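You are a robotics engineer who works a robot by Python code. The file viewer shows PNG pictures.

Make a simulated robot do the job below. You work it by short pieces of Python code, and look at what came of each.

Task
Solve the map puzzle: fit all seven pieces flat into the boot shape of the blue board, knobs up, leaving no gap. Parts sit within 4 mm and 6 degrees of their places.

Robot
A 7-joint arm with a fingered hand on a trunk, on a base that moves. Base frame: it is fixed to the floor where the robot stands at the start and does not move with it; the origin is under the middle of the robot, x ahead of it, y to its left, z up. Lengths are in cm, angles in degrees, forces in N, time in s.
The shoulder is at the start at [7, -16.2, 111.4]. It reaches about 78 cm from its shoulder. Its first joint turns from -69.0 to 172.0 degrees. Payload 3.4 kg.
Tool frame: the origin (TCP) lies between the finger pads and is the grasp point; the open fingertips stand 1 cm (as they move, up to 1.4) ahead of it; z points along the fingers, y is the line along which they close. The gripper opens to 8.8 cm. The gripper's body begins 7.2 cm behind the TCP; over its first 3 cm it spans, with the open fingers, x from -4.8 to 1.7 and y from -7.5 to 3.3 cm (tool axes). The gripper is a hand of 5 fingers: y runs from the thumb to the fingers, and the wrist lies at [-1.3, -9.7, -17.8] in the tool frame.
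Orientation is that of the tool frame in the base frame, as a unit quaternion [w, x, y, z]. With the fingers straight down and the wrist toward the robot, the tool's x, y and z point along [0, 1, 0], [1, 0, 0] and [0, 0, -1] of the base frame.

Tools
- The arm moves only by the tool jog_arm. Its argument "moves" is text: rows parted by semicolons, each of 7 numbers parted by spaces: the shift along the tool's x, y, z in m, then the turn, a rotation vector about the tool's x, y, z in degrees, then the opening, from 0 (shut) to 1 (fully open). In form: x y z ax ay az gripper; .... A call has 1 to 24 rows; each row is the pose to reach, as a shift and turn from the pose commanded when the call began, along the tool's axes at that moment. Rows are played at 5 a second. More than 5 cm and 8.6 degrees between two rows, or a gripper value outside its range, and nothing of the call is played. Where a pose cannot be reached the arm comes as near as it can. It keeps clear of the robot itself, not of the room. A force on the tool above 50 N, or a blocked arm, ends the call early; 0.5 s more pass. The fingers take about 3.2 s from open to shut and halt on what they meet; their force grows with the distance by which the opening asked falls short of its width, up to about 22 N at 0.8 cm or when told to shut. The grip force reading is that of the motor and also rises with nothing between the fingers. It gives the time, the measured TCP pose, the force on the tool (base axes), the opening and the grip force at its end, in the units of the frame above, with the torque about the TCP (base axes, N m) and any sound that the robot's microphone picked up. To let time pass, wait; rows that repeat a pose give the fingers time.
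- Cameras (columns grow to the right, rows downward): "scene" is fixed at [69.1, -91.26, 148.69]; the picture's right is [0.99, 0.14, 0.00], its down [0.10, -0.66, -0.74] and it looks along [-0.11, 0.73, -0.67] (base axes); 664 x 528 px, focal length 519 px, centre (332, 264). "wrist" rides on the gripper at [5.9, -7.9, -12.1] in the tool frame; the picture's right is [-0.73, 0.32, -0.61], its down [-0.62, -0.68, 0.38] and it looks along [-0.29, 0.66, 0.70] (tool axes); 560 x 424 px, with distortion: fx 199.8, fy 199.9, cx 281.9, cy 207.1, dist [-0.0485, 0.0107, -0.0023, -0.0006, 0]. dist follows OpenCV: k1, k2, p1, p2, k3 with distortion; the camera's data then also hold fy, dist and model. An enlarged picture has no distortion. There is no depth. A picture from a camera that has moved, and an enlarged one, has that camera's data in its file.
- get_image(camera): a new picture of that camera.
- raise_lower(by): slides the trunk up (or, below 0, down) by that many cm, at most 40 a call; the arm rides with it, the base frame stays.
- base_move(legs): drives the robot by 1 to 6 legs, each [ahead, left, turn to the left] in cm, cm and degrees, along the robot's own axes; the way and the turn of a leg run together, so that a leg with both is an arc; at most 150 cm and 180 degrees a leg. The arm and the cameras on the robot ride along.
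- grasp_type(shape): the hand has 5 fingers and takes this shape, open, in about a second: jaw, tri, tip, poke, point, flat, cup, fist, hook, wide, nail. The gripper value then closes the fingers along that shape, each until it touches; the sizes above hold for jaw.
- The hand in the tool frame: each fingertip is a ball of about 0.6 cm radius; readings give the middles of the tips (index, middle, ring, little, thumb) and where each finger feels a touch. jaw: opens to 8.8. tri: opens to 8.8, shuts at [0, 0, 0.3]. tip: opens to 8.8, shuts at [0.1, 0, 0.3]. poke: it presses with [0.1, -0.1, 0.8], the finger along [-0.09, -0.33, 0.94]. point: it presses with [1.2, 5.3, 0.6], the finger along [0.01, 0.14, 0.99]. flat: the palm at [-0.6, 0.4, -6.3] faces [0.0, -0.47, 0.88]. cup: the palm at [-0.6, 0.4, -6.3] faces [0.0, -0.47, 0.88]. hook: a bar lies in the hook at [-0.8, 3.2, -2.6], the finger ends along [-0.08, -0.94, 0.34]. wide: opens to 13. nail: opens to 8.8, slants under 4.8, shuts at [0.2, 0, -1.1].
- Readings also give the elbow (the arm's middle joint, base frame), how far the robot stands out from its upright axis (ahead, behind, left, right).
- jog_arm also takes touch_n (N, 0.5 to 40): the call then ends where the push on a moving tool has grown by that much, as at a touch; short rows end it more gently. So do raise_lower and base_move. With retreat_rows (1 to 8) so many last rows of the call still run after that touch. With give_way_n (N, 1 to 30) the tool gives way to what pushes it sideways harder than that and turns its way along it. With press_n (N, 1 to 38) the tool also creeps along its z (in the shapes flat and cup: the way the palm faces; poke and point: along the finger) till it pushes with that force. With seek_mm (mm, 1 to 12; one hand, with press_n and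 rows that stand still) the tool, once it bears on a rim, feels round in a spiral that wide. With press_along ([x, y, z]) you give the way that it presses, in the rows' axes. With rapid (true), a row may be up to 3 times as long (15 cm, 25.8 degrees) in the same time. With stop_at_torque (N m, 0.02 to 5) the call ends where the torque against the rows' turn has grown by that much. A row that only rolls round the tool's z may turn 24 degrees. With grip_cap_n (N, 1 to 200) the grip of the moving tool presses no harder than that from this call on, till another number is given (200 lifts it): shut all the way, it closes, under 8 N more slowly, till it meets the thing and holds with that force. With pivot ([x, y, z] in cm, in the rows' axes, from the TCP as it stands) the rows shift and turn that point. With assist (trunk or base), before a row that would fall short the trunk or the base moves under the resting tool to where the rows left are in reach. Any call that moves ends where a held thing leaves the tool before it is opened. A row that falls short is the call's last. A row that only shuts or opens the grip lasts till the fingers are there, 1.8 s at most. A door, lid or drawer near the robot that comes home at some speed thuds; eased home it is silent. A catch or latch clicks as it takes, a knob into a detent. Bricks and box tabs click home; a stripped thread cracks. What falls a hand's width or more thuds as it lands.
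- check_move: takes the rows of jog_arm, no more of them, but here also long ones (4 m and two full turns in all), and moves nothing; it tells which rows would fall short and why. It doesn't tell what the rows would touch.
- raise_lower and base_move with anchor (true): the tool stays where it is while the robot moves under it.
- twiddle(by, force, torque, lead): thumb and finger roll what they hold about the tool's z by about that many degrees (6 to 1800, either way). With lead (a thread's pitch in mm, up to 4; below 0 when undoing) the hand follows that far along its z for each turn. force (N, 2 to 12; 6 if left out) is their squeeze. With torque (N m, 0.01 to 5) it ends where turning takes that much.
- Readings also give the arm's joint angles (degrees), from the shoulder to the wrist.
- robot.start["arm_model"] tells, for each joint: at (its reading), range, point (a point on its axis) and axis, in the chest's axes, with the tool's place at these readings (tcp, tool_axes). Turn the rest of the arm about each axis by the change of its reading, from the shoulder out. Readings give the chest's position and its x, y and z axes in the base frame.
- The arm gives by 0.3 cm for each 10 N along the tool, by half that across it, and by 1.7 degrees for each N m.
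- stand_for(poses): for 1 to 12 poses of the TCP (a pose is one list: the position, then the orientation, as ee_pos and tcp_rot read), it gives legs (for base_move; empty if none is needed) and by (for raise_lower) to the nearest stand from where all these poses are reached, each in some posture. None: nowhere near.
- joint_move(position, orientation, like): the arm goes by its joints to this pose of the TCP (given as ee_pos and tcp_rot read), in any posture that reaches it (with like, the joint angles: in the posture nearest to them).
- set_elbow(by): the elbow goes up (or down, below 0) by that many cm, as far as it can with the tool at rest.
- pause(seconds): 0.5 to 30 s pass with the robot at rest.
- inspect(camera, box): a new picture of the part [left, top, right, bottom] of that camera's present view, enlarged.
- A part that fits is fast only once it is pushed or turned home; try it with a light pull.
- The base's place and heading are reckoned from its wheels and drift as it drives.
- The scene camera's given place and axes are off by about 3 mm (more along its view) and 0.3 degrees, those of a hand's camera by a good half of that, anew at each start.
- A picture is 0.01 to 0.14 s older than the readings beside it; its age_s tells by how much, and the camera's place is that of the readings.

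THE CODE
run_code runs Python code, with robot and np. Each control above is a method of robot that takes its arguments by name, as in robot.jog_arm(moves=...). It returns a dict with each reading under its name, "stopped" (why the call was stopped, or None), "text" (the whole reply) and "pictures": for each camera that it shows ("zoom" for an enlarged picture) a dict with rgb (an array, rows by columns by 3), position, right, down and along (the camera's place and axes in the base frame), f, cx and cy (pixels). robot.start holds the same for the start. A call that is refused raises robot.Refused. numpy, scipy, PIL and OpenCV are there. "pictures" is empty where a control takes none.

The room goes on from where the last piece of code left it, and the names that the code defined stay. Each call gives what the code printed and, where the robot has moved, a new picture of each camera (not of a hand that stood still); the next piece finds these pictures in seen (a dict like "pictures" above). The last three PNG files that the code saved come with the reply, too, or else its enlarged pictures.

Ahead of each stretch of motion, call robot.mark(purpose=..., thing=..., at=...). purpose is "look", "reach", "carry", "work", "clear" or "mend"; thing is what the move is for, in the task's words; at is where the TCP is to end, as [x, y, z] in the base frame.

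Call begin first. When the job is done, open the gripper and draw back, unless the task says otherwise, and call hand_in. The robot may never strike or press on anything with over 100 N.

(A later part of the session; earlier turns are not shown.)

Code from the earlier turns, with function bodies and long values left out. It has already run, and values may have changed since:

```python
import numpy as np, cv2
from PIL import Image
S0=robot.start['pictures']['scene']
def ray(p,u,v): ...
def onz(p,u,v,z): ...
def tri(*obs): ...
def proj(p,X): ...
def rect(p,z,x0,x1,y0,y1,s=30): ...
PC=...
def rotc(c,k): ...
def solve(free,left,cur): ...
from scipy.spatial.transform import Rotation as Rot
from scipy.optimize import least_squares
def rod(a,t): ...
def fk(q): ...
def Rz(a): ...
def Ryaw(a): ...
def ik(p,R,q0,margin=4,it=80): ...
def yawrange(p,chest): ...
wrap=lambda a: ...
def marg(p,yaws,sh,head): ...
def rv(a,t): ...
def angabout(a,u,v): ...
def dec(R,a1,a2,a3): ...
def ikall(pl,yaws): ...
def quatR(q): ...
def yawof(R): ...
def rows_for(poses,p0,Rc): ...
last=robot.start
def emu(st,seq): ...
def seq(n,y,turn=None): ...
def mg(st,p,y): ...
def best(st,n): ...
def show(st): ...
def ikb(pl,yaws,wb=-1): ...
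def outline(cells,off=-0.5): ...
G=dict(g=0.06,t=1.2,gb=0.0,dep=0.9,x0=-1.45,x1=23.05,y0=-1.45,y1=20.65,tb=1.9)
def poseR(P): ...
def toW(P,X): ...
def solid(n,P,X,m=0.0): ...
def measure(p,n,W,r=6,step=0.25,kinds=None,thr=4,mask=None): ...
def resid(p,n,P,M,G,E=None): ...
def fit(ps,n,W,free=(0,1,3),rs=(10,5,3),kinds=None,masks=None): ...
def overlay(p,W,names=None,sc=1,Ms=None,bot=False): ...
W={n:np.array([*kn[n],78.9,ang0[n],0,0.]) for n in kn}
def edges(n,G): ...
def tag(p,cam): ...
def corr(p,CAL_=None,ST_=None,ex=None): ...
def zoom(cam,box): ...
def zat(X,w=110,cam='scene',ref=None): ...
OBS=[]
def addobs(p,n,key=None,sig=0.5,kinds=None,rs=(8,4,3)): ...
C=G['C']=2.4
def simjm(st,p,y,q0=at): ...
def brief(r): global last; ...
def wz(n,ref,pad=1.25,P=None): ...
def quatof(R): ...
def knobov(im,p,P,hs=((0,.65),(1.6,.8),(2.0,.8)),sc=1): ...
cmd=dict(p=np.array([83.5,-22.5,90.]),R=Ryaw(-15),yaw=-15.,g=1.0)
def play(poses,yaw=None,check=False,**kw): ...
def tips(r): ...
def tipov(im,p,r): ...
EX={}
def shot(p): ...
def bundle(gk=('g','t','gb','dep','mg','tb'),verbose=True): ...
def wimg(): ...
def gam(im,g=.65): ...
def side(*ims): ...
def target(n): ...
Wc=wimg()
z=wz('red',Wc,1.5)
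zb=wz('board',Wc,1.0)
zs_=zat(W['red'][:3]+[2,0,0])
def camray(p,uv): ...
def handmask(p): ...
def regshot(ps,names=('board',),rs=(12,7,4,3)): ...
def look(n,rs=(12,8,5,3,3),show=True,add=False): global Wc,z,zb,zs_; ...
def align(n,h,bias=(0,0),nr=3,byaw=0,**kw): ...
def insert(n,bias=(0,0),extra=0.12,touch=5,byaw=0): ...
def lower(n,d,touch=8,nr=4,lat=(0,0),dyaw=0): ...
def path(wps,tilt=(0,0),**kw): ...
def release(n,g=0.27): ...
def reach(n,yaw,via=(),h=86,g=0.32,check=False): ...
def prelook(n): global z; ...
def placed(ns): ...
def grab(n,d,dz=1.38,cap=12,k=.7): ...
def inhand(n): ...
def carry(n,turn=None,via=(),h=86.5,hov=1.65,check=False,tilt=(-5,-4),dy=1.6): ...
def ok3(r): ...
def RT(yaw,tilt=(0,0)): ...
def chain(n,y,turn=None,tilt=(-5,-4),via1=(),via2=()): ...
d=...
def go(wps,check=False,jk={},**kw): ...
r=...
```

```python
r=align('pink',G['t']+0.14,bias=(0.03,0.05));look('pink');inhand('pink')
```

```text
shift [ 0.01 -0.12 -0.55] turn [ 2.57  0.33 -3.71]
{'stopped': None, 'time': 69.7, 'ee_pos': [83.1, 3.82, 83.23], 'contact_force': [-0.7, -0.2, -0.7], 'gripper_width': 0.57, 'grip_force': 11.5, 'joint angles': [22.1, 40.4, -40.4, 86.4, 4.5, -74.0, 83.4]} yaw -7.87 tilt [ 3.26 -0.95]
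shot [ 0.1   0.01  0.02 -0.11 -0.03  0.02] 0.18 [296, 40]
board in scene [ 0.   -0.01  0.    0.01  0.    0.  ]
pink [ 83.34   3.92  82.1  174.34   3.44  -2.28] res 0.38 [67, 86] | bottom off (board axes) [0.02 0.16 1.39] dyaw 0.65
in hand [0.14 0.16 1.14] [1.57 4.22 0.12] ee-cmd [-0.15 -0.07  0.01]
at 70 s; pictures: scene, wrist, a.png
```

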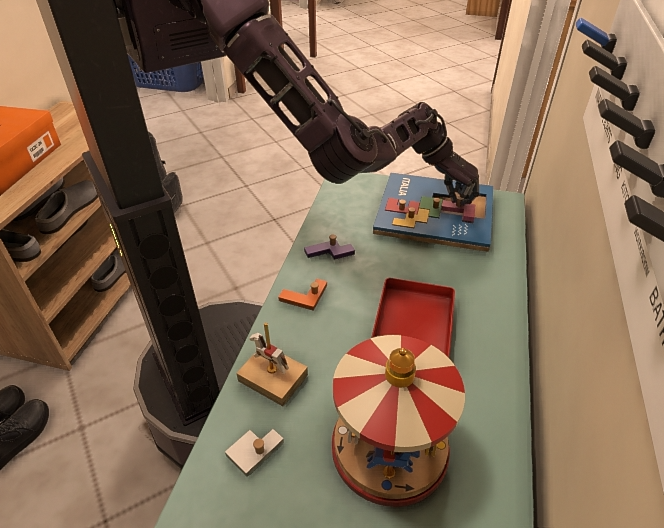

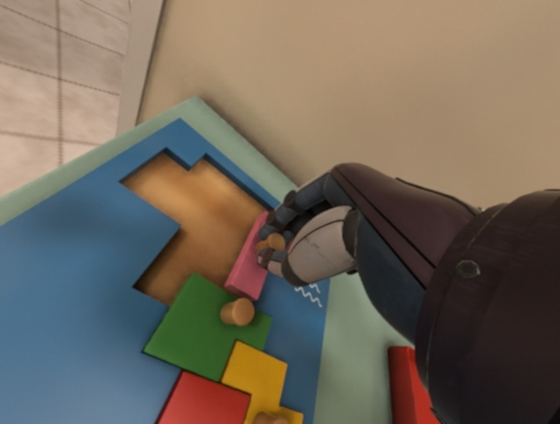

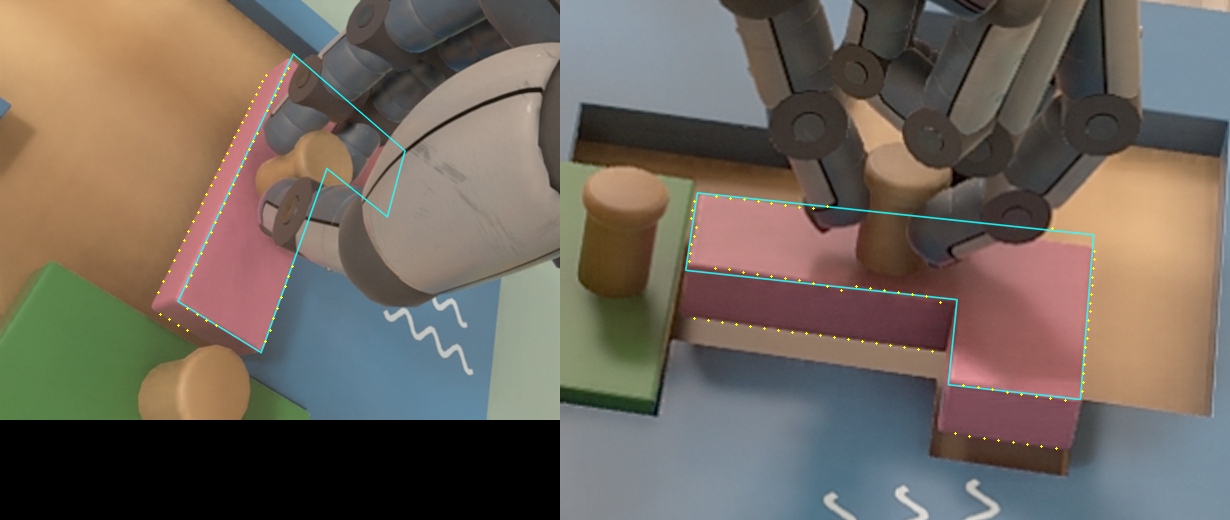

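```python
def colmask(p,n):
    P=W[n];X=[[i*C+a,j*C+b,0] for i,j in PC[n] for a in(-.6,0,.6) for b in(-.6,0,.6) if (i,j)!=(0,0)]
    uv=proj(p,toW(P,np.array(X))).astype(int);H,Wd=p['rgb'].shape[:2];uv=uv[(uv[:,0]>=0)&(uv[:,0]<Wd)&(uv[:,1]>=0)&(uv[:,1]<H)]
    im=cv2.GaussianBlur(p['rgb'].astype(np.float32),(0,0),1)+3;ch=im/im.sum(2,keepdims=True)
    if 'hmask' not in p:p['hmask']=p.get('mask',np.zeros((H,Wd),bool))
    uv=uv[~p['hmask'][uv[:,1],uv[:,0]]];c=ch[uv[:,1],uv[:,0]];br=im[uv[:,1],uv[:,0]].sum(1)
    k=(np.linalg.norm(c[:,None]-c[None],axis=2)<.02).sum(1).argmax();return ch,c[k],im.sum(2),br[k]
def score(ps,n,Wt):
    s=0
    for p in ps:
        M=measure(p,n,Wt,3,mask=p.get('mask'),thr=2.5)
        if len(M):s+=np.exp(-(resid(p,n,Wt[n],M,G)/1.0)**2).sum()
    return s
def fitm(ps,n,starts,rs=(8,5,3,2)):
    out=[]
    for P in starts:
        Wt=dict(W);Wt[n]=np.array(P,float);P0=Wt[n].copy()
        for it,r_ in enumerate(rs):
            Ms=[measure(p,n,Wt,r_,mask=p.get('mask'),thr=2.5) for p in ps]
            f=lambda x:np.r_[np.concatenate([(lambda R:np.sign(R)*np.sqrt(np.log1p((R/max(.7,r_/4))**2)))(resid(p,n,x,M,G)) for p,M in zip(ps,Ms) if len(M)]),(x-P0)[4:]/(0.5 if it==0 else 2.5)]
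            Wt[n]=least_squares(f,Wt[n],x_scale=[.05,.05,.05,1,1,1]).x
        out.append((score(ps,n,Wt),Wt[n],Ms))
    out.sort(key=lambda o:-o[0])
    for o in out[:3]:print('  %.1f'%o[0],o[1])
    W[n]=out[0][1];return out[0][2]
def report(n,Ms):
    T=target(n);bot=toW(W[n],[0,0,-G['t']])[0];d=Rz(-W['board'][3])@(bot-T[:3]+[0,0,G['t']])
    print(n,W[n],[len(m) for m in Ms],'| bottom off (board axes)',d,'dyaw %.2f'%wrap(W[n][3]-T[3]))
    Image.fromarray(side(gam(overlay(z,W,[n],Ms=Ms[0])),gam(overlay(zs_,W,[n],Ms=Ms[1],sc=2)[270:790,330:1000]))).save('a.png')
rng=np.random.default_rng(0)
def look(n,big=False,add=False):
    global z,zb,zs_,Wc
    corr(S0);Wc=wimg();z=handmask(wz(n,Wc,1.4));zb=handmask(wz('board',Wc,1.0));zs_=zat(W[n][:3])
    ex,O=regshot([zb,z])
    if add: OBS.append(dict(p=zb,n='board',key='board',M=O[0][2],sig=.5));EX[shot(zb)]=ex
    Wt=dict(W);Ms,e=fit([zs_],'board',Wt,rs=(4,3));print('board in scene',Wt['board']-W['board'])
    sg=np.array([.1,.1,.1,2,2,2]) if big else np.array([.05,.05,.05,.5,.7,.7])
    report(n,fitm([z,zs_],n,[W[n]]+[W[n]+sg*rng.normal(size=6) for _ in range(7)],rs=(16,10,6,4,3,2) if big else (8,5,3,2)))
W['pink']=target('pink')+[0.03,0.05,1.27,0,0,0];look('pink');inhand('pink')
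```

```text
shot [ 0.1   0.01  0.02 -0.11 -0.04  0.01] 0.18 [296, 40]
board in scene [ 0.   -0.    0.    0.01  0.    0.  ]
  107.1 [ 83.34   3.91  82.1  174.39   3.62  -2.45]
  107.1 [ 83.35   3.91  82.1  174.39   3.63  -2.46]
  107.1 [ 83.35   3.91  82.1  174.39   3.63  -2.46]
pink [ 83.34   3.91  82.1  174.39   3.62  -2.45] [67, 81] | bottom off (board axes) [0.03 0.16 1.39] dyaw 0.71
in hand [0.14 0.16 1.14] [1.43 4.42 0.12] ee-cmd [-0.15 -0.07  0.01]
at 70 s; pictures: a.png
```

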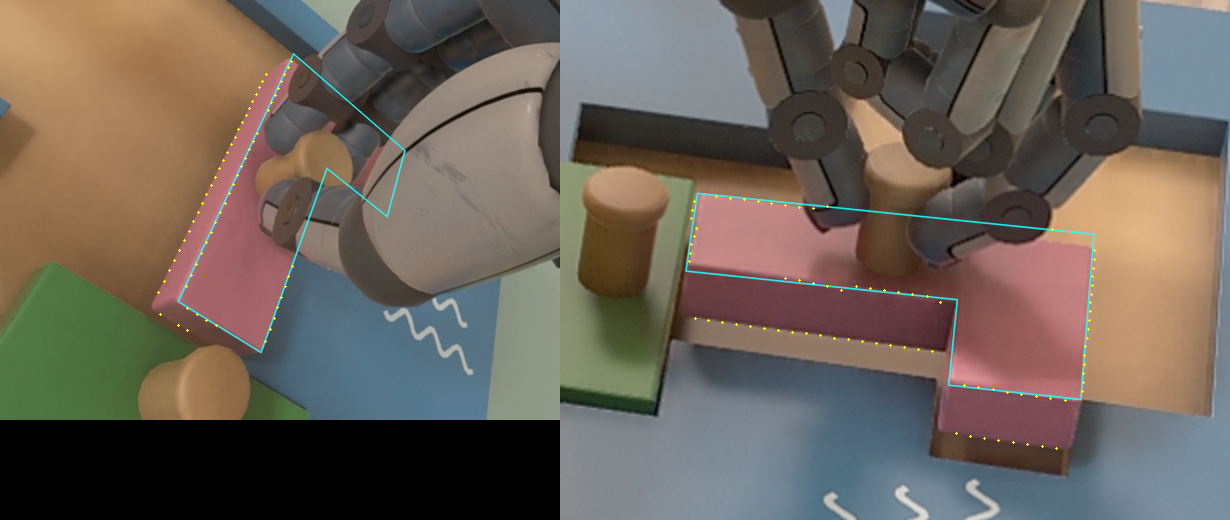

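```python
Wt=dict(W);Wt['pink']=target('pink')+[0.03,0.05,1.27,0,0,0]
Ms,e=fit([z,zs_],'pink',Wt,free=(0,1,2,3),rs=(5,3,2));print(Wt['pink'],e,score([z,zs_],'pink',Wt))
up=lambda im,s:cv2.resize(im,None,fx=s,fy=s,interpolation=cv2.INTER_CUBIC)
Image.fromarray(gam(side(up(z['rgb'],2)[60:760,260:860],overlay(z,Wt,['pink'],sc=2,bot=True)[60:760,260:860]))).save('a.png')
Image.fromarray(gam(np.vstack([up(zs_['rgb'],4)[850:1480,860:1820],overlay(zs_,Wt,['pink'],sc=4,bot=True)[850:1480,860:1820]]))).save('b.png')
```

```text
[ 83.38   3.93  82.01 173.64   0.     0.  ] 0.24791154447135216 110.28870363786831
at 70 s; pictures: a.png, b.png
```

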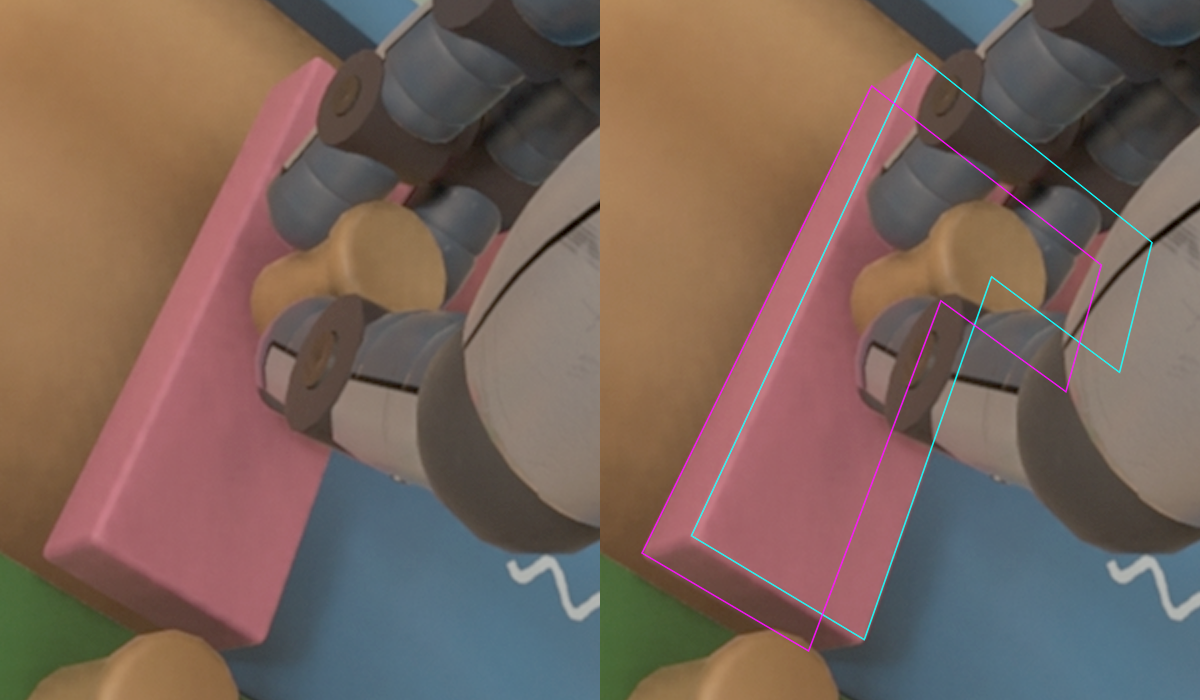

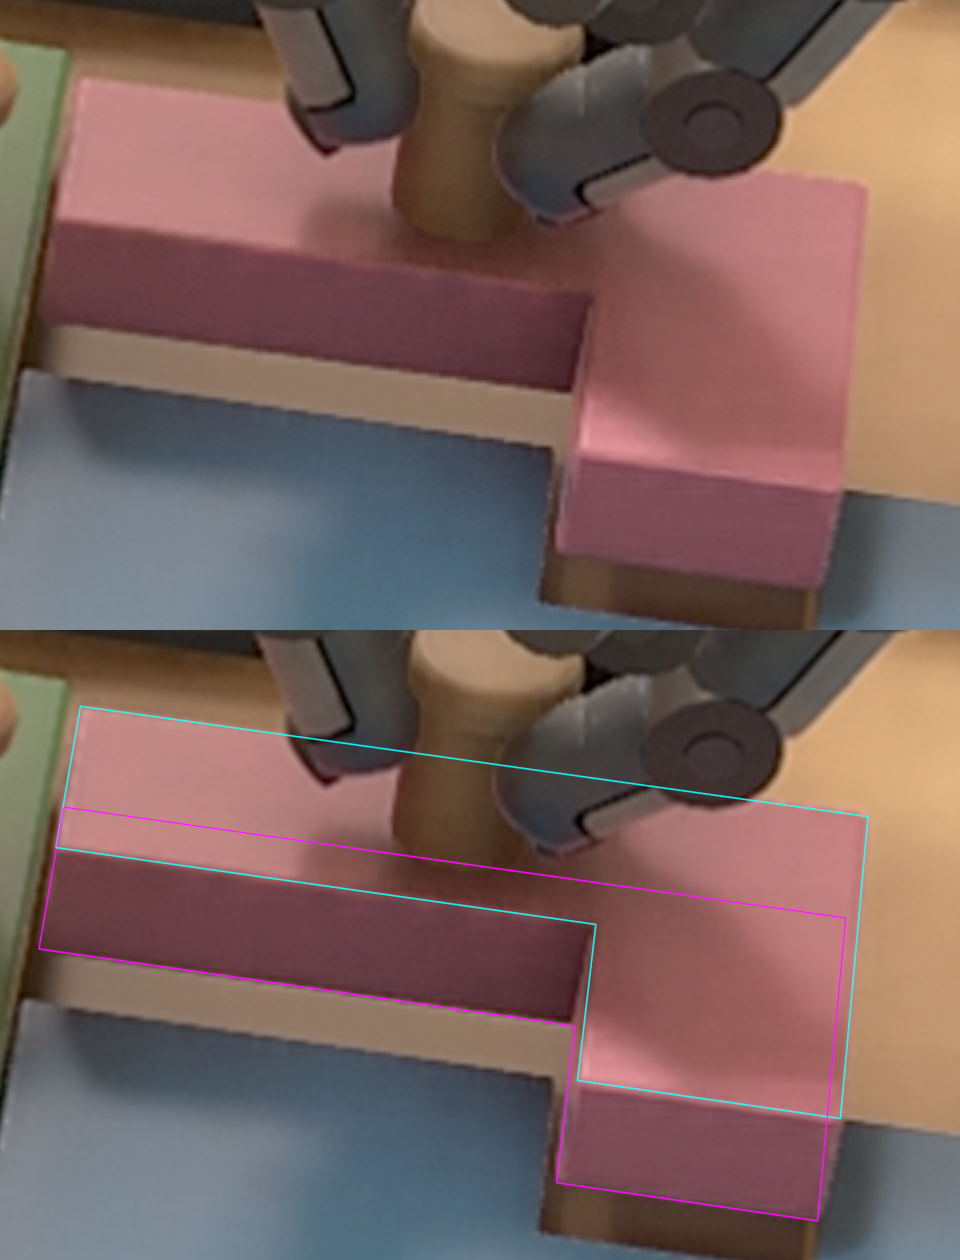

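```python
W['pink']=Wt['pink']
def insert(n,bias=(0,0),end=None,extra=0.08,touch=8,byaw=0):
    T=target(n);T[:3]+=Rz(W['board'][3])@[*bias,0];T[3]+=byaw
    e=np.zeros(3) if end is None else Rz(W['board'][3])@[end[0]-bias[0],end[1]-bias[1],0]
    dR=poseR(T)@poseR(W[n]).T;tcp=np.array(last['ee_pos']);dp=T[:3]+dR@(tcp-W[n][:3])-tcp-[0,0,extra];v=Rot.from_matrix(dR).as_rotvec()
    ps=[(cmd['p']+dp*[1,1,b]+e*c,Rot.from_rotvec(v).as_matrix()@cmd['R'],0) for b,c in[(0,0),(.08,0),(.25,0),(.5,0),(.78,.5),(1,1)]]
    print('shift',dp,'turn',np.degrees(v));r=play(ps,yaw=cmd['yaw']+np.degrees(v[2]),touch_n=touch)
    T[2]=max(T[2],W[n][2]+r['ee_pos'][2]-tcp[2]);W[n]=T
    if r['stopped']:cmd['p'][2]=r['ee_pos'][2]
    return r
def look4(n,raw=False):
    global z,zb,zs_,Wc
    corr(S0);Wc=wimg();z=handmask(wz(n,Wc,1.4));zb=handmask(wz('board',Wc,1.0));zs_=zat(W[n][:3])
    ex,O=regshot([zb,z])
    Wt=dict(W);fit([zs_],'board',Wt,rs=(4,3));print('board in scene',Wt['board']-W['board'])
    Ms,e=fit([z,zs_],n,W,free=(0,1,2,3),rs=(4,3,2) if raw else (7,4,3,2));print('score',score([z,zs_],n,W),e)
    Wt=dict(W);fit([z,zs_],n,Wt,free=range(6),rs=(3,2));print('6dof',Wt[n],score([z,zs_],n,Wt))
    report(n,Ms)
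    if raw:Image.fromarray(gam(side(z['rgb'],up(zs_['rgb'],2)[270:790,330:1000]))).save('a.png')
r=insert('pink',bias=(0.01,0.05),end=(0,-0.02));look4('pink',True)
```

```text
shift [-0.02 -0.06 -1.38] turn [0.   0.   0.04]
{'stopped': None, 'time': 71.2, 'ee_pos': [83.25, 3.8, 82.06], 'contact_force': [-0.2, -0.6, 2.1], 'gripper_width': 0.58, 'grip_force': 11.6, 'joint angles': [21.7, 39.3, -40.7, 83.5, 3.3, -71.7, 83.7]} yaw -7.95 tilt [ 3.34 -1.04]
shot [ 0.04 -0.09 -0.   -0.09 -0.11  0.08] 0.17 [260, 32]
board in scene [ 0.   -0.01  0.    0.01  0.    0.  ]
score 88.13466973362803 0.4092014027310319
6dof [ 83.41   3.78  80.69 173.45  -0.62   0.84] 96.28668418147836
pink [ 83.4    3.79  80.72 173.66   0.     0.  ] [59, 55] | bottom off (board axes) [ 0.06 -0.03  0.01] dyaw -0.02
at 71 s; pictures: scene, wrist, a.png
```

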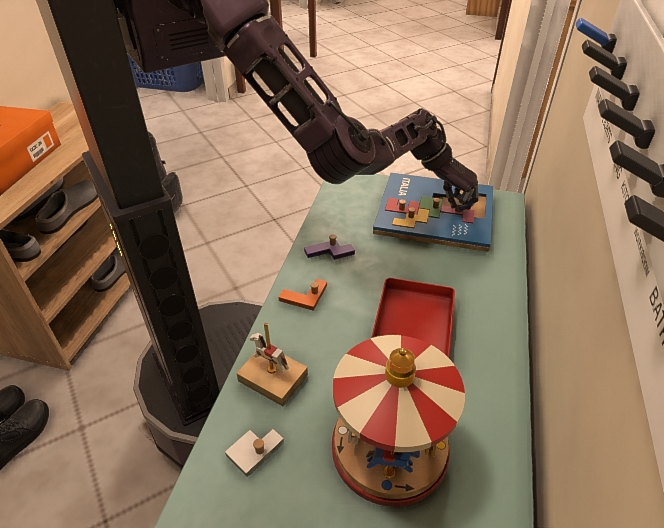

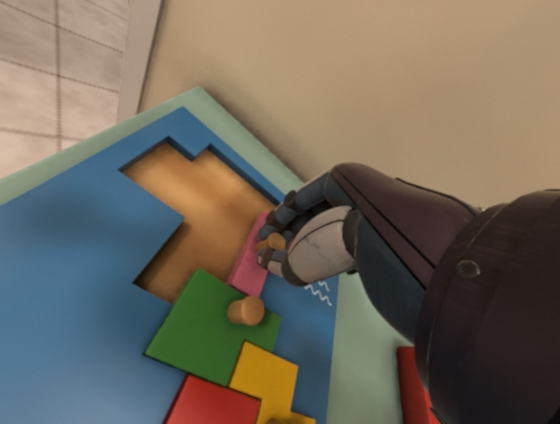

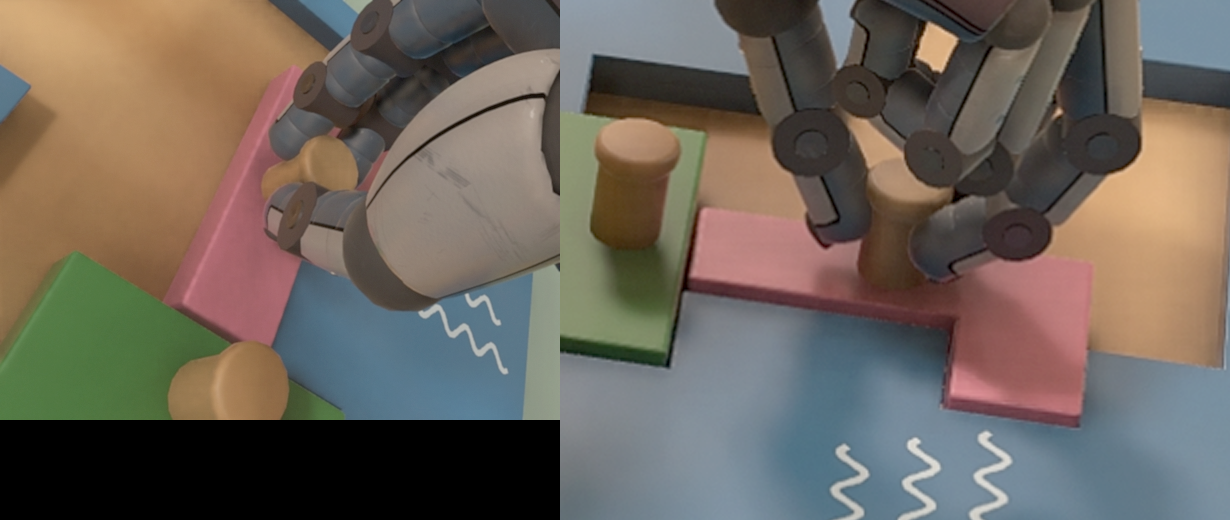

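```python
chain('purple',224,-215.5,tilt=(-3.5,-2));reach('purple',224,check=True,h=86.5)
release('pink',0.25);r=reach('purple',224,g=0.34,h=86.5)
if r: d=prelook('purple');print(r['elbow']);placed(['red','yellow','green','pink']);carry('purple',turn=-215,tilt=(-3.5,-2),h=87,dy=0,check=True)
```

```text
purple 224 8 every row is in reach
24 rows, w 13 every row is in reach
{'stopped': None, 'time': 72.6, 'ee_pos': [83.12, 3.96, 81.9], 'contact_force': [-0.2, -0.1, -0.6], 'gripper_width': 2.32, 'grip_force': 0.1, 'joint angles': [21.7, 39.2, -40.7, 83.4, 3.3, -71.6, 83.8]} yaw -7.95 tilt [ 3.18 -1.03]
[[0.87, 1.68, 0.29], [-0.67, 1.69, 0.34], [-2.11, -0.58, -4.62], [-2.96, -0.7, -5.31], [0.05, -1.76, 0.17]] None
{'stopped': None, 'time': 77.9, 'ee_pos': [57.4, -9.66, 81.08], 'contact_force': [0.6, -0.7, -0.8], 'gripper_width': 3.0, 'grip_force': 0.1, 'joint angles': [61.3, 56.0, -120.0, 106.2, 85.9, -68.8, -133.3]} yaw -135.90 tilt [ 0.02 -0.26]
seen-model [ 0.03 -0.02  0.    0.04  0.    0.  ] 0.48064899753275103 62
knob in tool [ 0.1  -0.12  1.75] world [ 0.15 -0.   -1.75] ee-cmd [-0.13 -0.02  0.05]
[67.73, -19.39, 117.82]
board [-0.    0.    0.   -0.02  0.    0.  ]
red [ 0.02 -0.01  0.  ] -0.00 0.24 60
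yellow [ 0.01 -0.    0.  ] 0.03 0.12 49
green [0.01 0.03 0.  ] -0.24 0.04 26
pink [ 0.01 -0.01  0.  ] 0.15 0.17 63
23 rows, w 12 every row is in reach
at 78 s; pictures: scene, wrist, a.png, b.png
```

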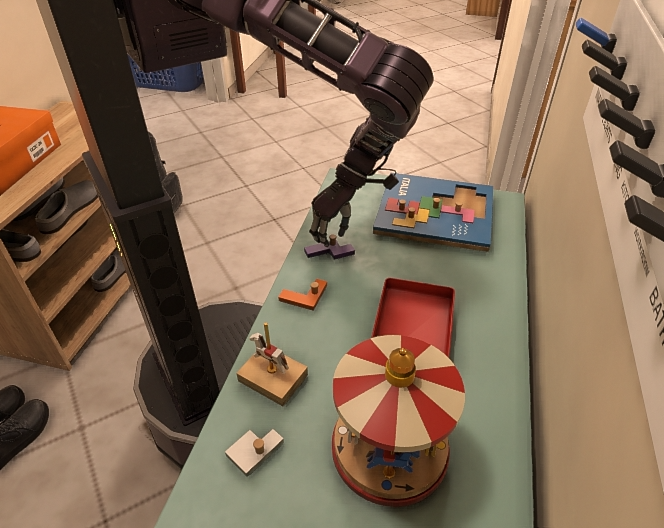

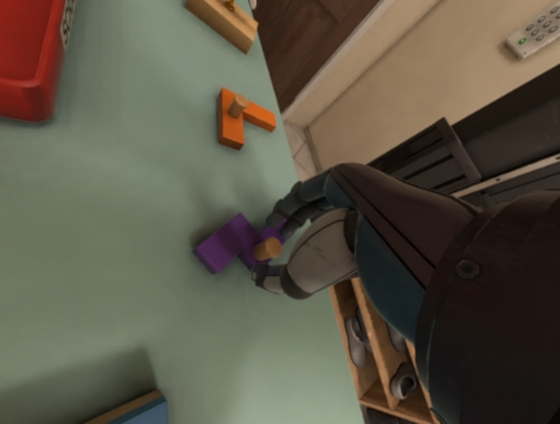

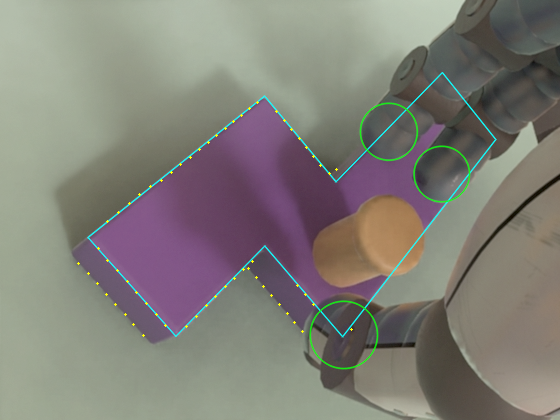

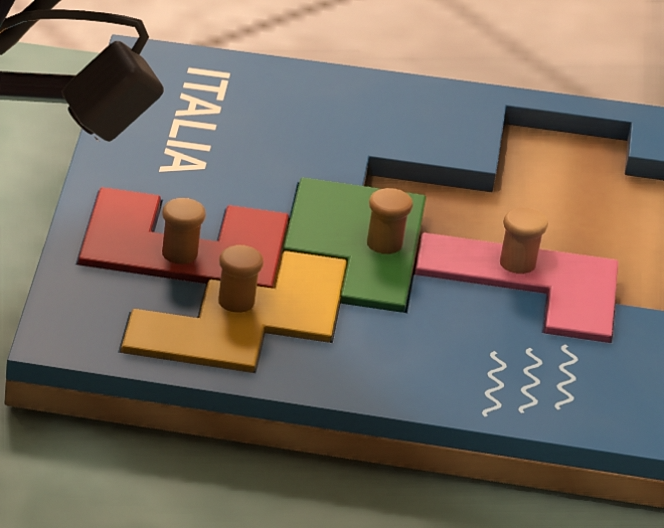

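```python
def carry(n,turn=None,via=(),h=86.5,h2=88.5,hov=1.75,check=False,tilt=(-3.5,-2),dy=0):
    T=target(n);t=wrap(T[3]-W[n][3]) if turn is None else turn+wrap(T[3]-W[n][3]-turn);y0=cmd['yaw'];t+=dy;yw=y0+t
    p=T[:3]+[0,0,hov]-RT(yw,tilt)@[-0.05,0.06,1.35]
    if not check:robot.mark(purpose='carry',thing=n+' puzzle piece',at=[float(p[0]),float(p[1]),float(p[2]-hov)])
    r=go([[*cmd['p'][:2],h,y0],*[[*v[:3],y0+v[3]*t] for v in via],[p[0],p[1],h2,yw],[*p,yw]],rad=2.0,check=check,tilt=tilt)
    if r:W[n]=T+[0,0,hov,0,0,0];print(r['fingertips'],r.get('touch'))
    return r
r=grab('purple',d)
if ok3(r):
    r=carry('purple',turn=-215,h=87)
    if r:look('purple',big=True,add=True);inhand('purple')
```

```text
{'stopped': None, 'time': 80.2, 'ee_pos': [57.54, -9.65, 80.66], 'contact_force': [-0.2, 0.0, 0.3], 'gripper_width': 0.6, 'grip_force': 8.0, 'joint angles': [60.9, 55.6, -119.9, 105.2, 86.0, -68.5, -133.9]} yaw -136.05 tilt [ 0.06 -0.15]
[[0.66, 0.63, 0.32], [-0.85, 1.03, 0.3], [-2.2, -0.64, -4.98], [-2.91, -0.72, -5.53], [-0.01, -0.82, 0.18]] [[0.39, 0.49, 0.29], [-0.59, 0.64, 0.32], None, None, [-0.02, -0.44, 0.09]]
{'stopped': None, 'time': 86.0, 'ee_pos': [81.03, 6.74, 83.82], 'contact_force': [-0.6, 0.2, -0.6], 'gripper_width': 0.41, 'grip_force': 11.8, 'joint angles': [36.3, 49.3, -68.3, 91.7, 11.8, -65.8, 89.0]} yaw 8.36 tilt [ 3.67 -1.36]
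[[0.73, 0.51, 0.32], [-0.89, 1.01, 0.28], [-2.08, -0.33, -5.63], [-3.13, -0.48, -5.92], [0.05, -0.84, 0.22]] [[0.39, 0.37, 0.11], [-0.75, 0.8, 0.27], None, None, [-0.09, -0.37, 0.2]]
shot [ 0.09 -0.13  0.14 -0.03 -0.08  0.02] 0.18 [241, 47]
board in scene [ 0.    0.01  0.   -0.01  0.    0.  ]
  122.2 [ 81.4    6.37  82.55 164.3    0.11  -1.23]
  122.2 [ 81.4    6.37  82.55 164.3    0.11  -1.22]
  122.1 [ 81.4    6.37  82.55 164.3    0.11  -1.23]
purple [ 81.4    6.37  82.55 164.3    0.11  -1.23] [58, 92] | bottom off (board axes) [ 0.21 -0.08  1.84] dyaw -9.39
in hand [-0.38  0.24  1.3 ] [2.21 1.81 0.02] ee-cmd [-0.04  0.19  0.02]
at 86 s; pictures: scene, wrist, a.png
```

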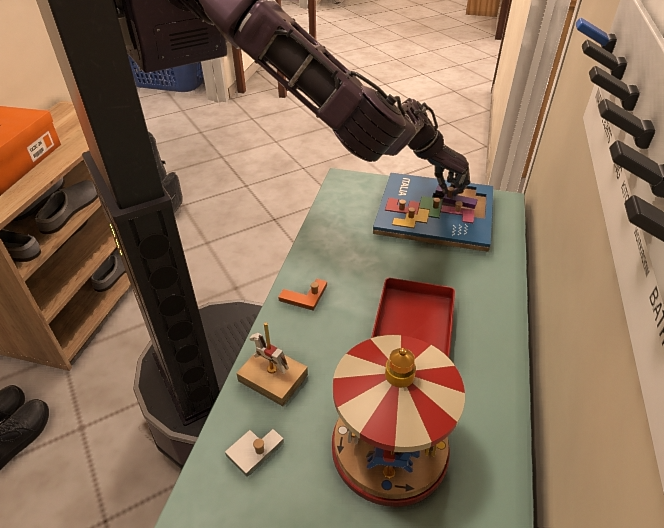

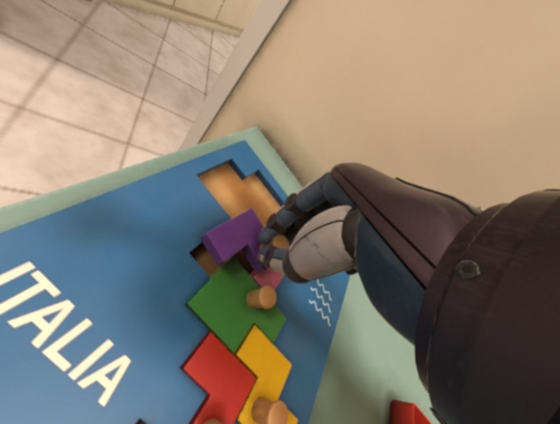

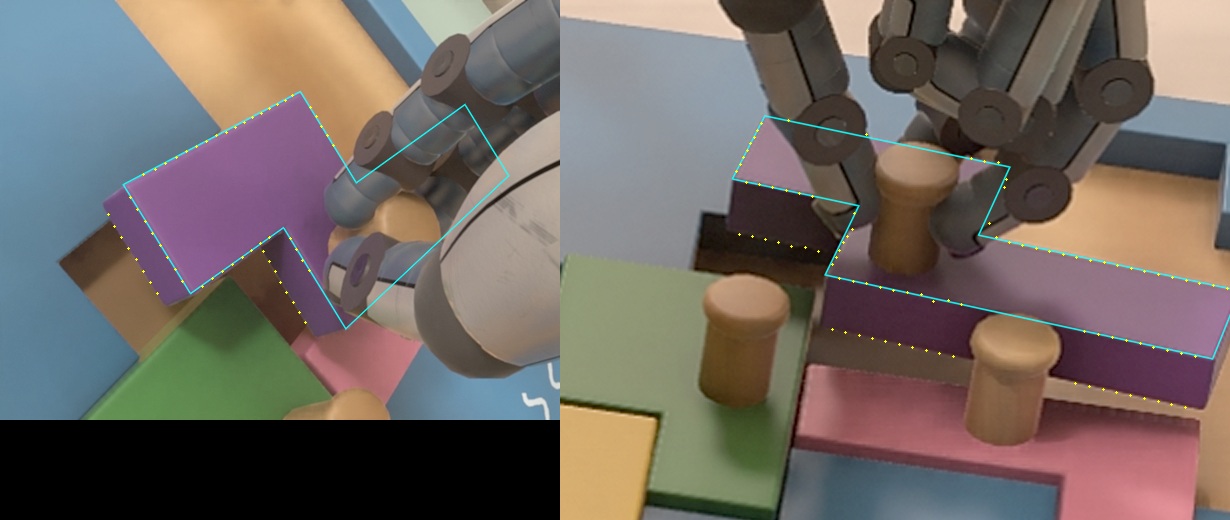

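```python
r=align('purple',G['t']+0.2,bias=(0.06,0.0),nr=4);print(r['fingertips']);look4('purple');inhand('purple')
for n in('pink','green'):
    Wt=dict(W);Ms,e=fit([zs_],n,Wt,rs=(4,3),kinds=['ptop']);T=target(n);print(n,Rz(-W['board'][3])@(Wt[n]-T)[:3],'%.2f'%(Wt[n][3]-T[3]),round(e,2),len(Ms[0]))
```

```text
shift [-0.15  0.04 -0.51] turn [-0.21  1.22  9.39]
{'stopped': None, 'time': 87.3, 'ee_pos': [80.87, 6.68, 83.38], 'contact_force': [-0.4, -0.5, 0.1], 'gripper_width': 0.46, 'grip_force': 12.0, 'joint angles': [36.6, 51.5, -69.7, 91.1, 14.1, -57.1, 81.8]} yaw 17.66 tilt [ 2.63 -1.07]
[[0.7, 0.41, 0.31], [-0.8, 1.08, 0.32], [-2.08, -0.33, -5.63], [-3.13, -0.48, -5.92], [-0.11, -0.76, 0.24]]
shot [ 0.14 -0.02  0.07 -0.21 -0.1  -0.15] 0.14 [253, 31]
board in scene [ 0.    0.01  0.   -0.01  0.    0.  ]
score 106.22372935275152 0.2548522927321252
6dof [ 81.34   6.43  82.01 179.24   0.3   -0.28] 110.54958541076851
purple [ 81.34   6.43  82.02 179.37   0.     0.  ] [53, 73] | bottom off (board axes) [ 0.12 -0.03  1.31] dyaw 5.69
in hand [-0.34  0.32  1.38] [ 2.18  1.81 -0.  ] ee-cmd [-0.05  0.09  0.09]
pink [ 0.03 -0.04  0.  ] -0.06 0.17 59
green [0.01 0.04 0.  ] -0.30 0.11 23
at 87 s; pictures: scene, wrist, a.png
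```

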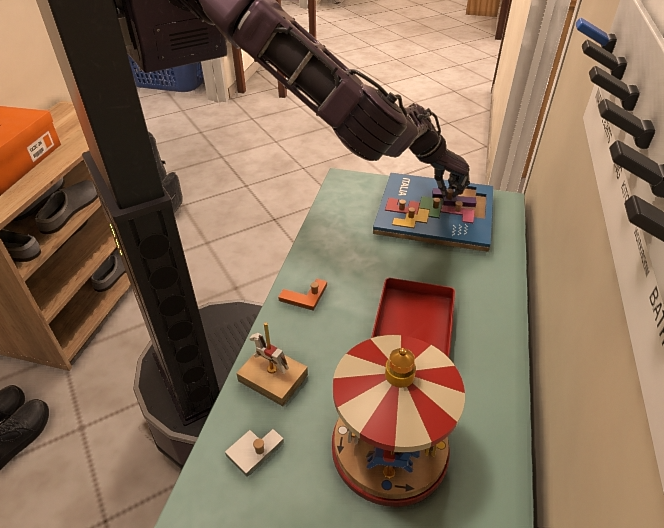

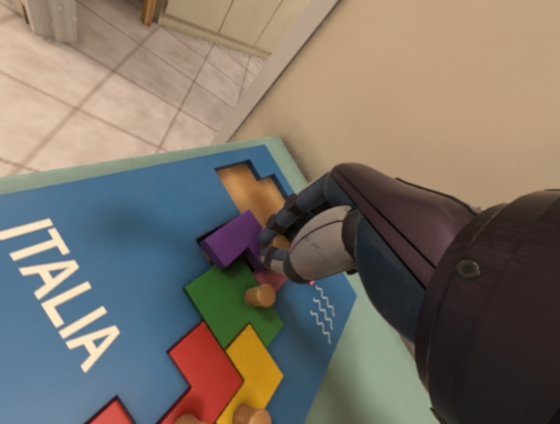

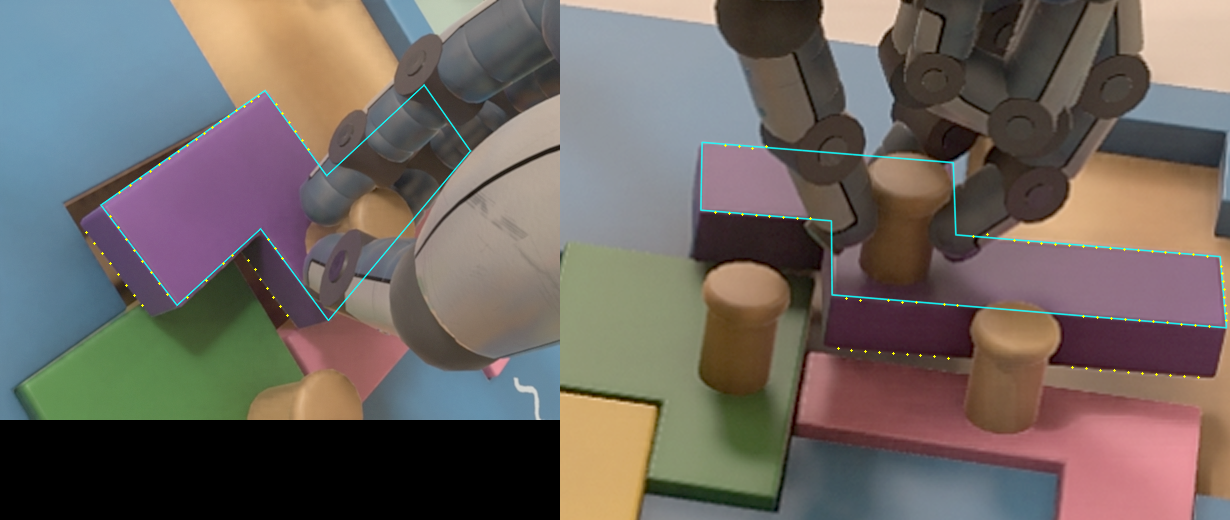

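```python
r=align('purple',G['t']+0.14,bias=(0.05,0.0),nr=3);print(r['fingertips']);look4('purple');inhand('purple')
```

```text
shift [-0.04  0.08 -0.04] turn [ 0.    0.   -5.69]
{'stopped': None, 'time': 88.3, 'ee_pos': [80.84, 6.7, 83.42], 'contact_force': [-0.1, 0.6, -1.0], 'gripper_width': 0.46, 'grip_force': 12.1, 'joint angles': [36.2, 50.0, -68.3, 90.9, 13.7, -61.9, 85.3]} yaw 12.02 tilt [ 2.41 -1.21]
[[0.7, 0.41, 0.31], [-0.8, 1.08, 0.32], [-2.08, -0.33, -5.63], [-3.13, -0.48, -5.92], [-0.11, -0.76, 0.24]]
shot [ 0.1   0.   -0.01 -0.05 -0.1  -0.01] 0.15 [230, 25]
board in scene [ 0.    0.01  0.   -0.    0.    0.  ]
score 114.92202696087237 0.25308127676414893
6dof [ 81.26   6.42  82.07 173.3    0.36  -0.2 ] 116.99015419961157
purple [ 81.26   6.42  82.08 173.31   0.     0.  ] [54, 84] | bottom off (board axes) [ 0.04 -0.05  1.37] dyaw -0.37
in hand [-0.32  0.31  1.36] [2.1  1.69 0.  ] ee-cmd [-0.04  0.03  0.17]
at 88 s; pictures: scene, wrist, a.png
```

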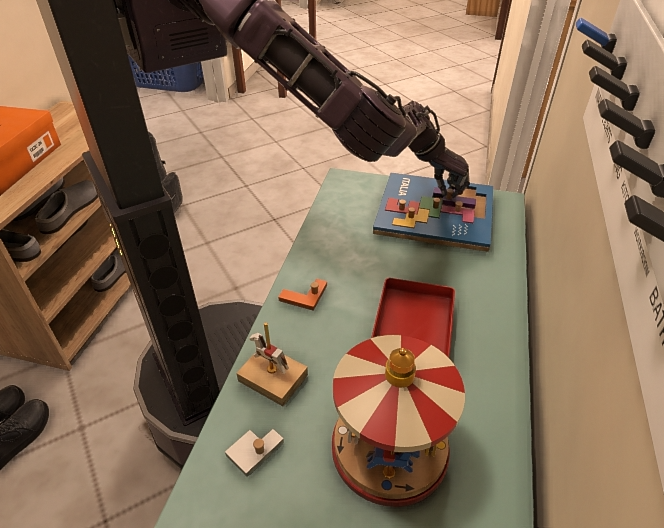

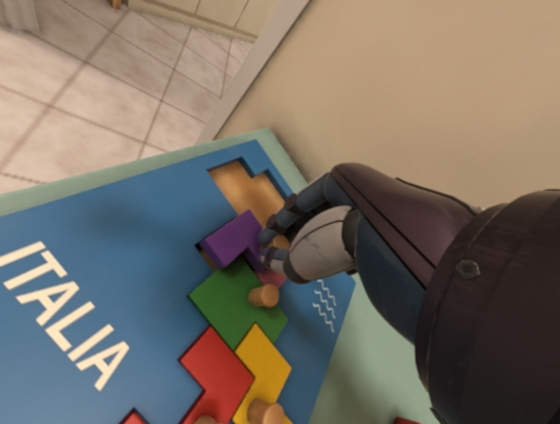

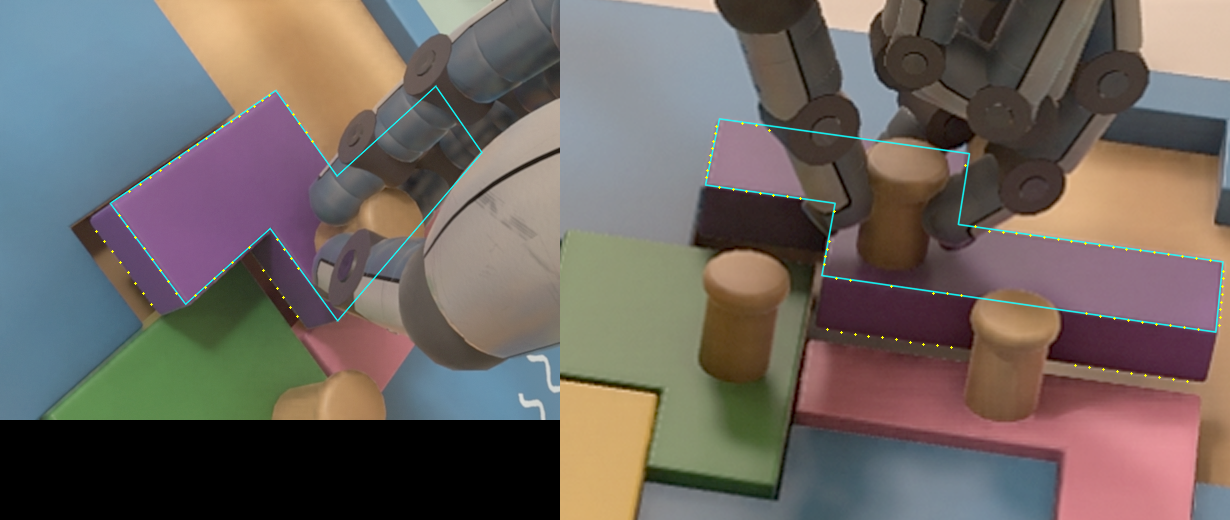

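```python
r=insert('purple',bias=(0.05,-0.01),end=(-0.03,-0.01));look4('purple',True)
```

```text
shift [ 0.01  0.03 -1.45] turn [0.   0.   0.37]
{'stopped': None, 'time': 89.9, 'ee_pos': [80.94, 6.78, 81.93], 'contact_force': [1.3, 0.1, 2.1], 'gripper_width': 0.47, 'grip_force': 11.5, 'joint angles': [36.3, 48.9, -70.6, 88.3, 11.9, -59.6, 87.2]} yaw 12.50 tilt [ 2.97 -1.06]
shot [ 0.03 -0.06 -0.01 -0.04 -0.04 -0.1 ] 0.11 [235, 13]
board in scene [ 0.   -0.    0.    0.01  0.    0.  ]
score 47.19391377334114 0.23876492448415754
6dof [ 81.23   6.49  80.61 172.91   1.53  -0.68] 52.17397603863088
purple [ 81.22   6.49  80.68 172.91   0.     0.  ] [29, 27] | bottom off (board axes) [-0.01  0.01 -0.03] dyaw -0.77
at 90 s; pictures: scene, wrist, a.png
```

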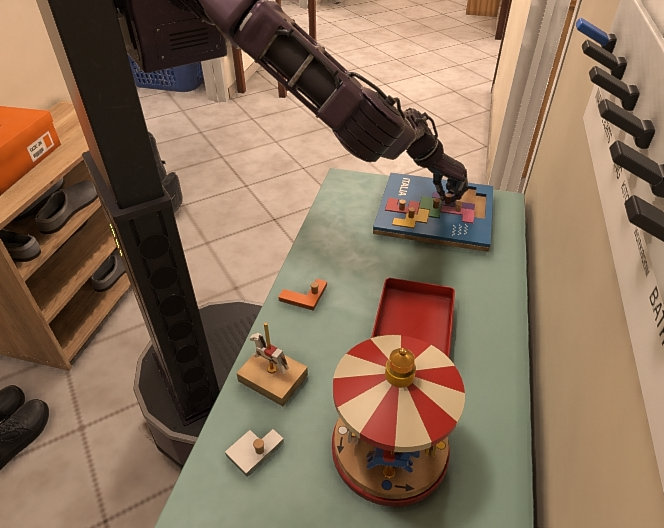

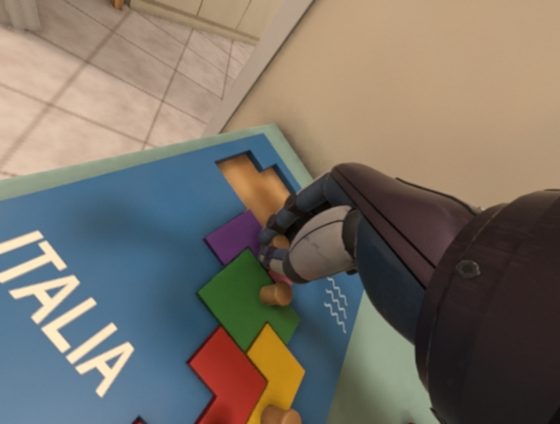

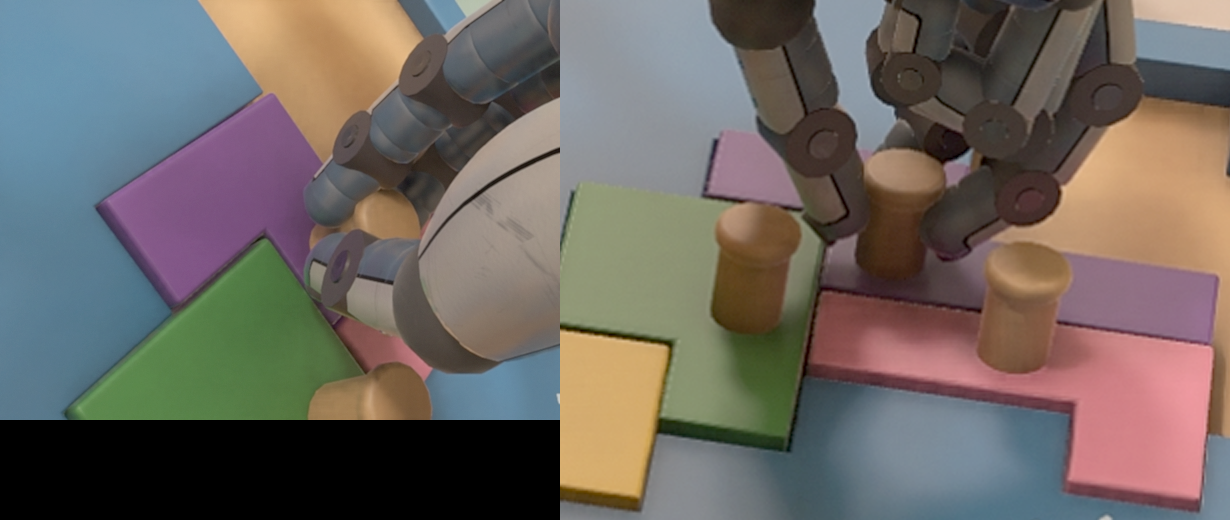

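```python
for y in(-25,-15,-8):chain('orange',y,tilt=(-3.5,-2))
reach('orange',-15,check=True,h=86.5)
```

```text
orange -25 71 every row is in reach
orange -15 81 every row is in reach
orange -8 88 every row is in reach
17 rows, w 7.5 every row is in reach
at 90 s; pictures: scene, wrist
```

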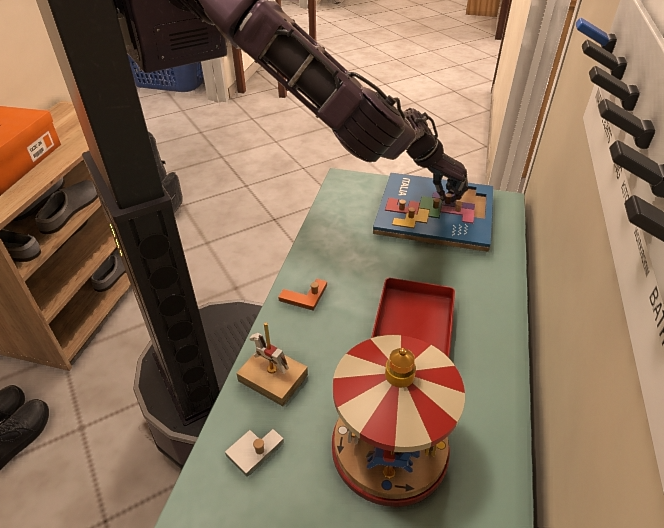

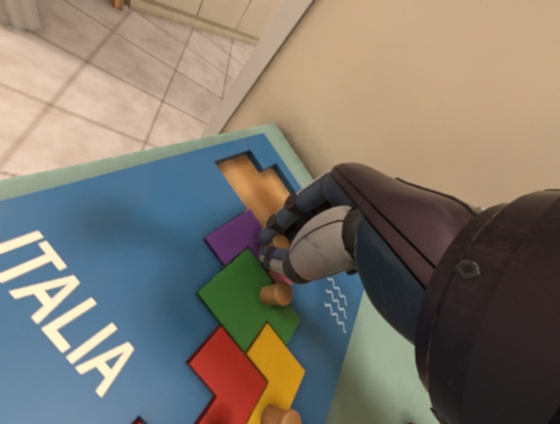

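```python
release('purple',0.28);r=reach('orange',-20,g=0.32,h=86.5)
if r: d=prelook('orange');print(r['elbow']);placed(['red','yellow','green','pink','purple']);carry('orange',h=87,check=True)
```

```text
{'stopped': None, 'time': 91.3, 'ee_pos': [80.74, 6.71, 81.87], 'contact_force': [0.5, -0.3, -0.5], 'gripper_width': 2.66, 'grip_force': 0.1, 'joint angles': [36.2, 48.8, -70.6, 88.3, 11.8, -59.6, 87.3]} yaw 12.59 tilt [ 2.97 -1.06]
[[0.7, 1.94, 0.27], [-0.7, 1.75, 0.31], [-2.07, -0.59, -4.7], [-2.91, -0.69, -5.29], [0.02, -1.93, 0.27]] None
{'stopped': None, 'time': 95.5, 'ee_pos': [55.96, -24.1, 81.15], 'contact_force': [-0.5, -0.1, -0.6], 'gripper_width': 2.86, 'grip_force': 0.0, 'joint angles': [-49.3, 70.6, -35.8, 123.9, -24.1, -74.6, 145.2]} yaw -19.70 tilt [0.19 0.13]
seen-model [-0.18  0.04  0.   -0.16  0.    0.  ] 0.2541790179101443 104
knob in tool [0.03 0.01 1.82] world [ 0.02  0.03 -1.82] ee-cmd [-0.2   0.01  0.12]
[51.97, -37.77, 118.95]
board [-0.  0.  0. -0.  0.  0.]
red [ 0.02 -0.02  0.  ] 0.02 0.12 60
yellow [ 0.   -0.02  0.  ] 0.01 0.09 49
green [0.01 0.03 0.  ] -0.18 0.07 24
pink [ 0.02 -0.03  0.  ] -0.18 0.14 43
purple [-0.03 -0.06  0.  ] -0.42 0.05 41
19 rows, w 7.5 every row is in reach
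at 95 s; pictures: scene, wrist, a.png, b.png
```

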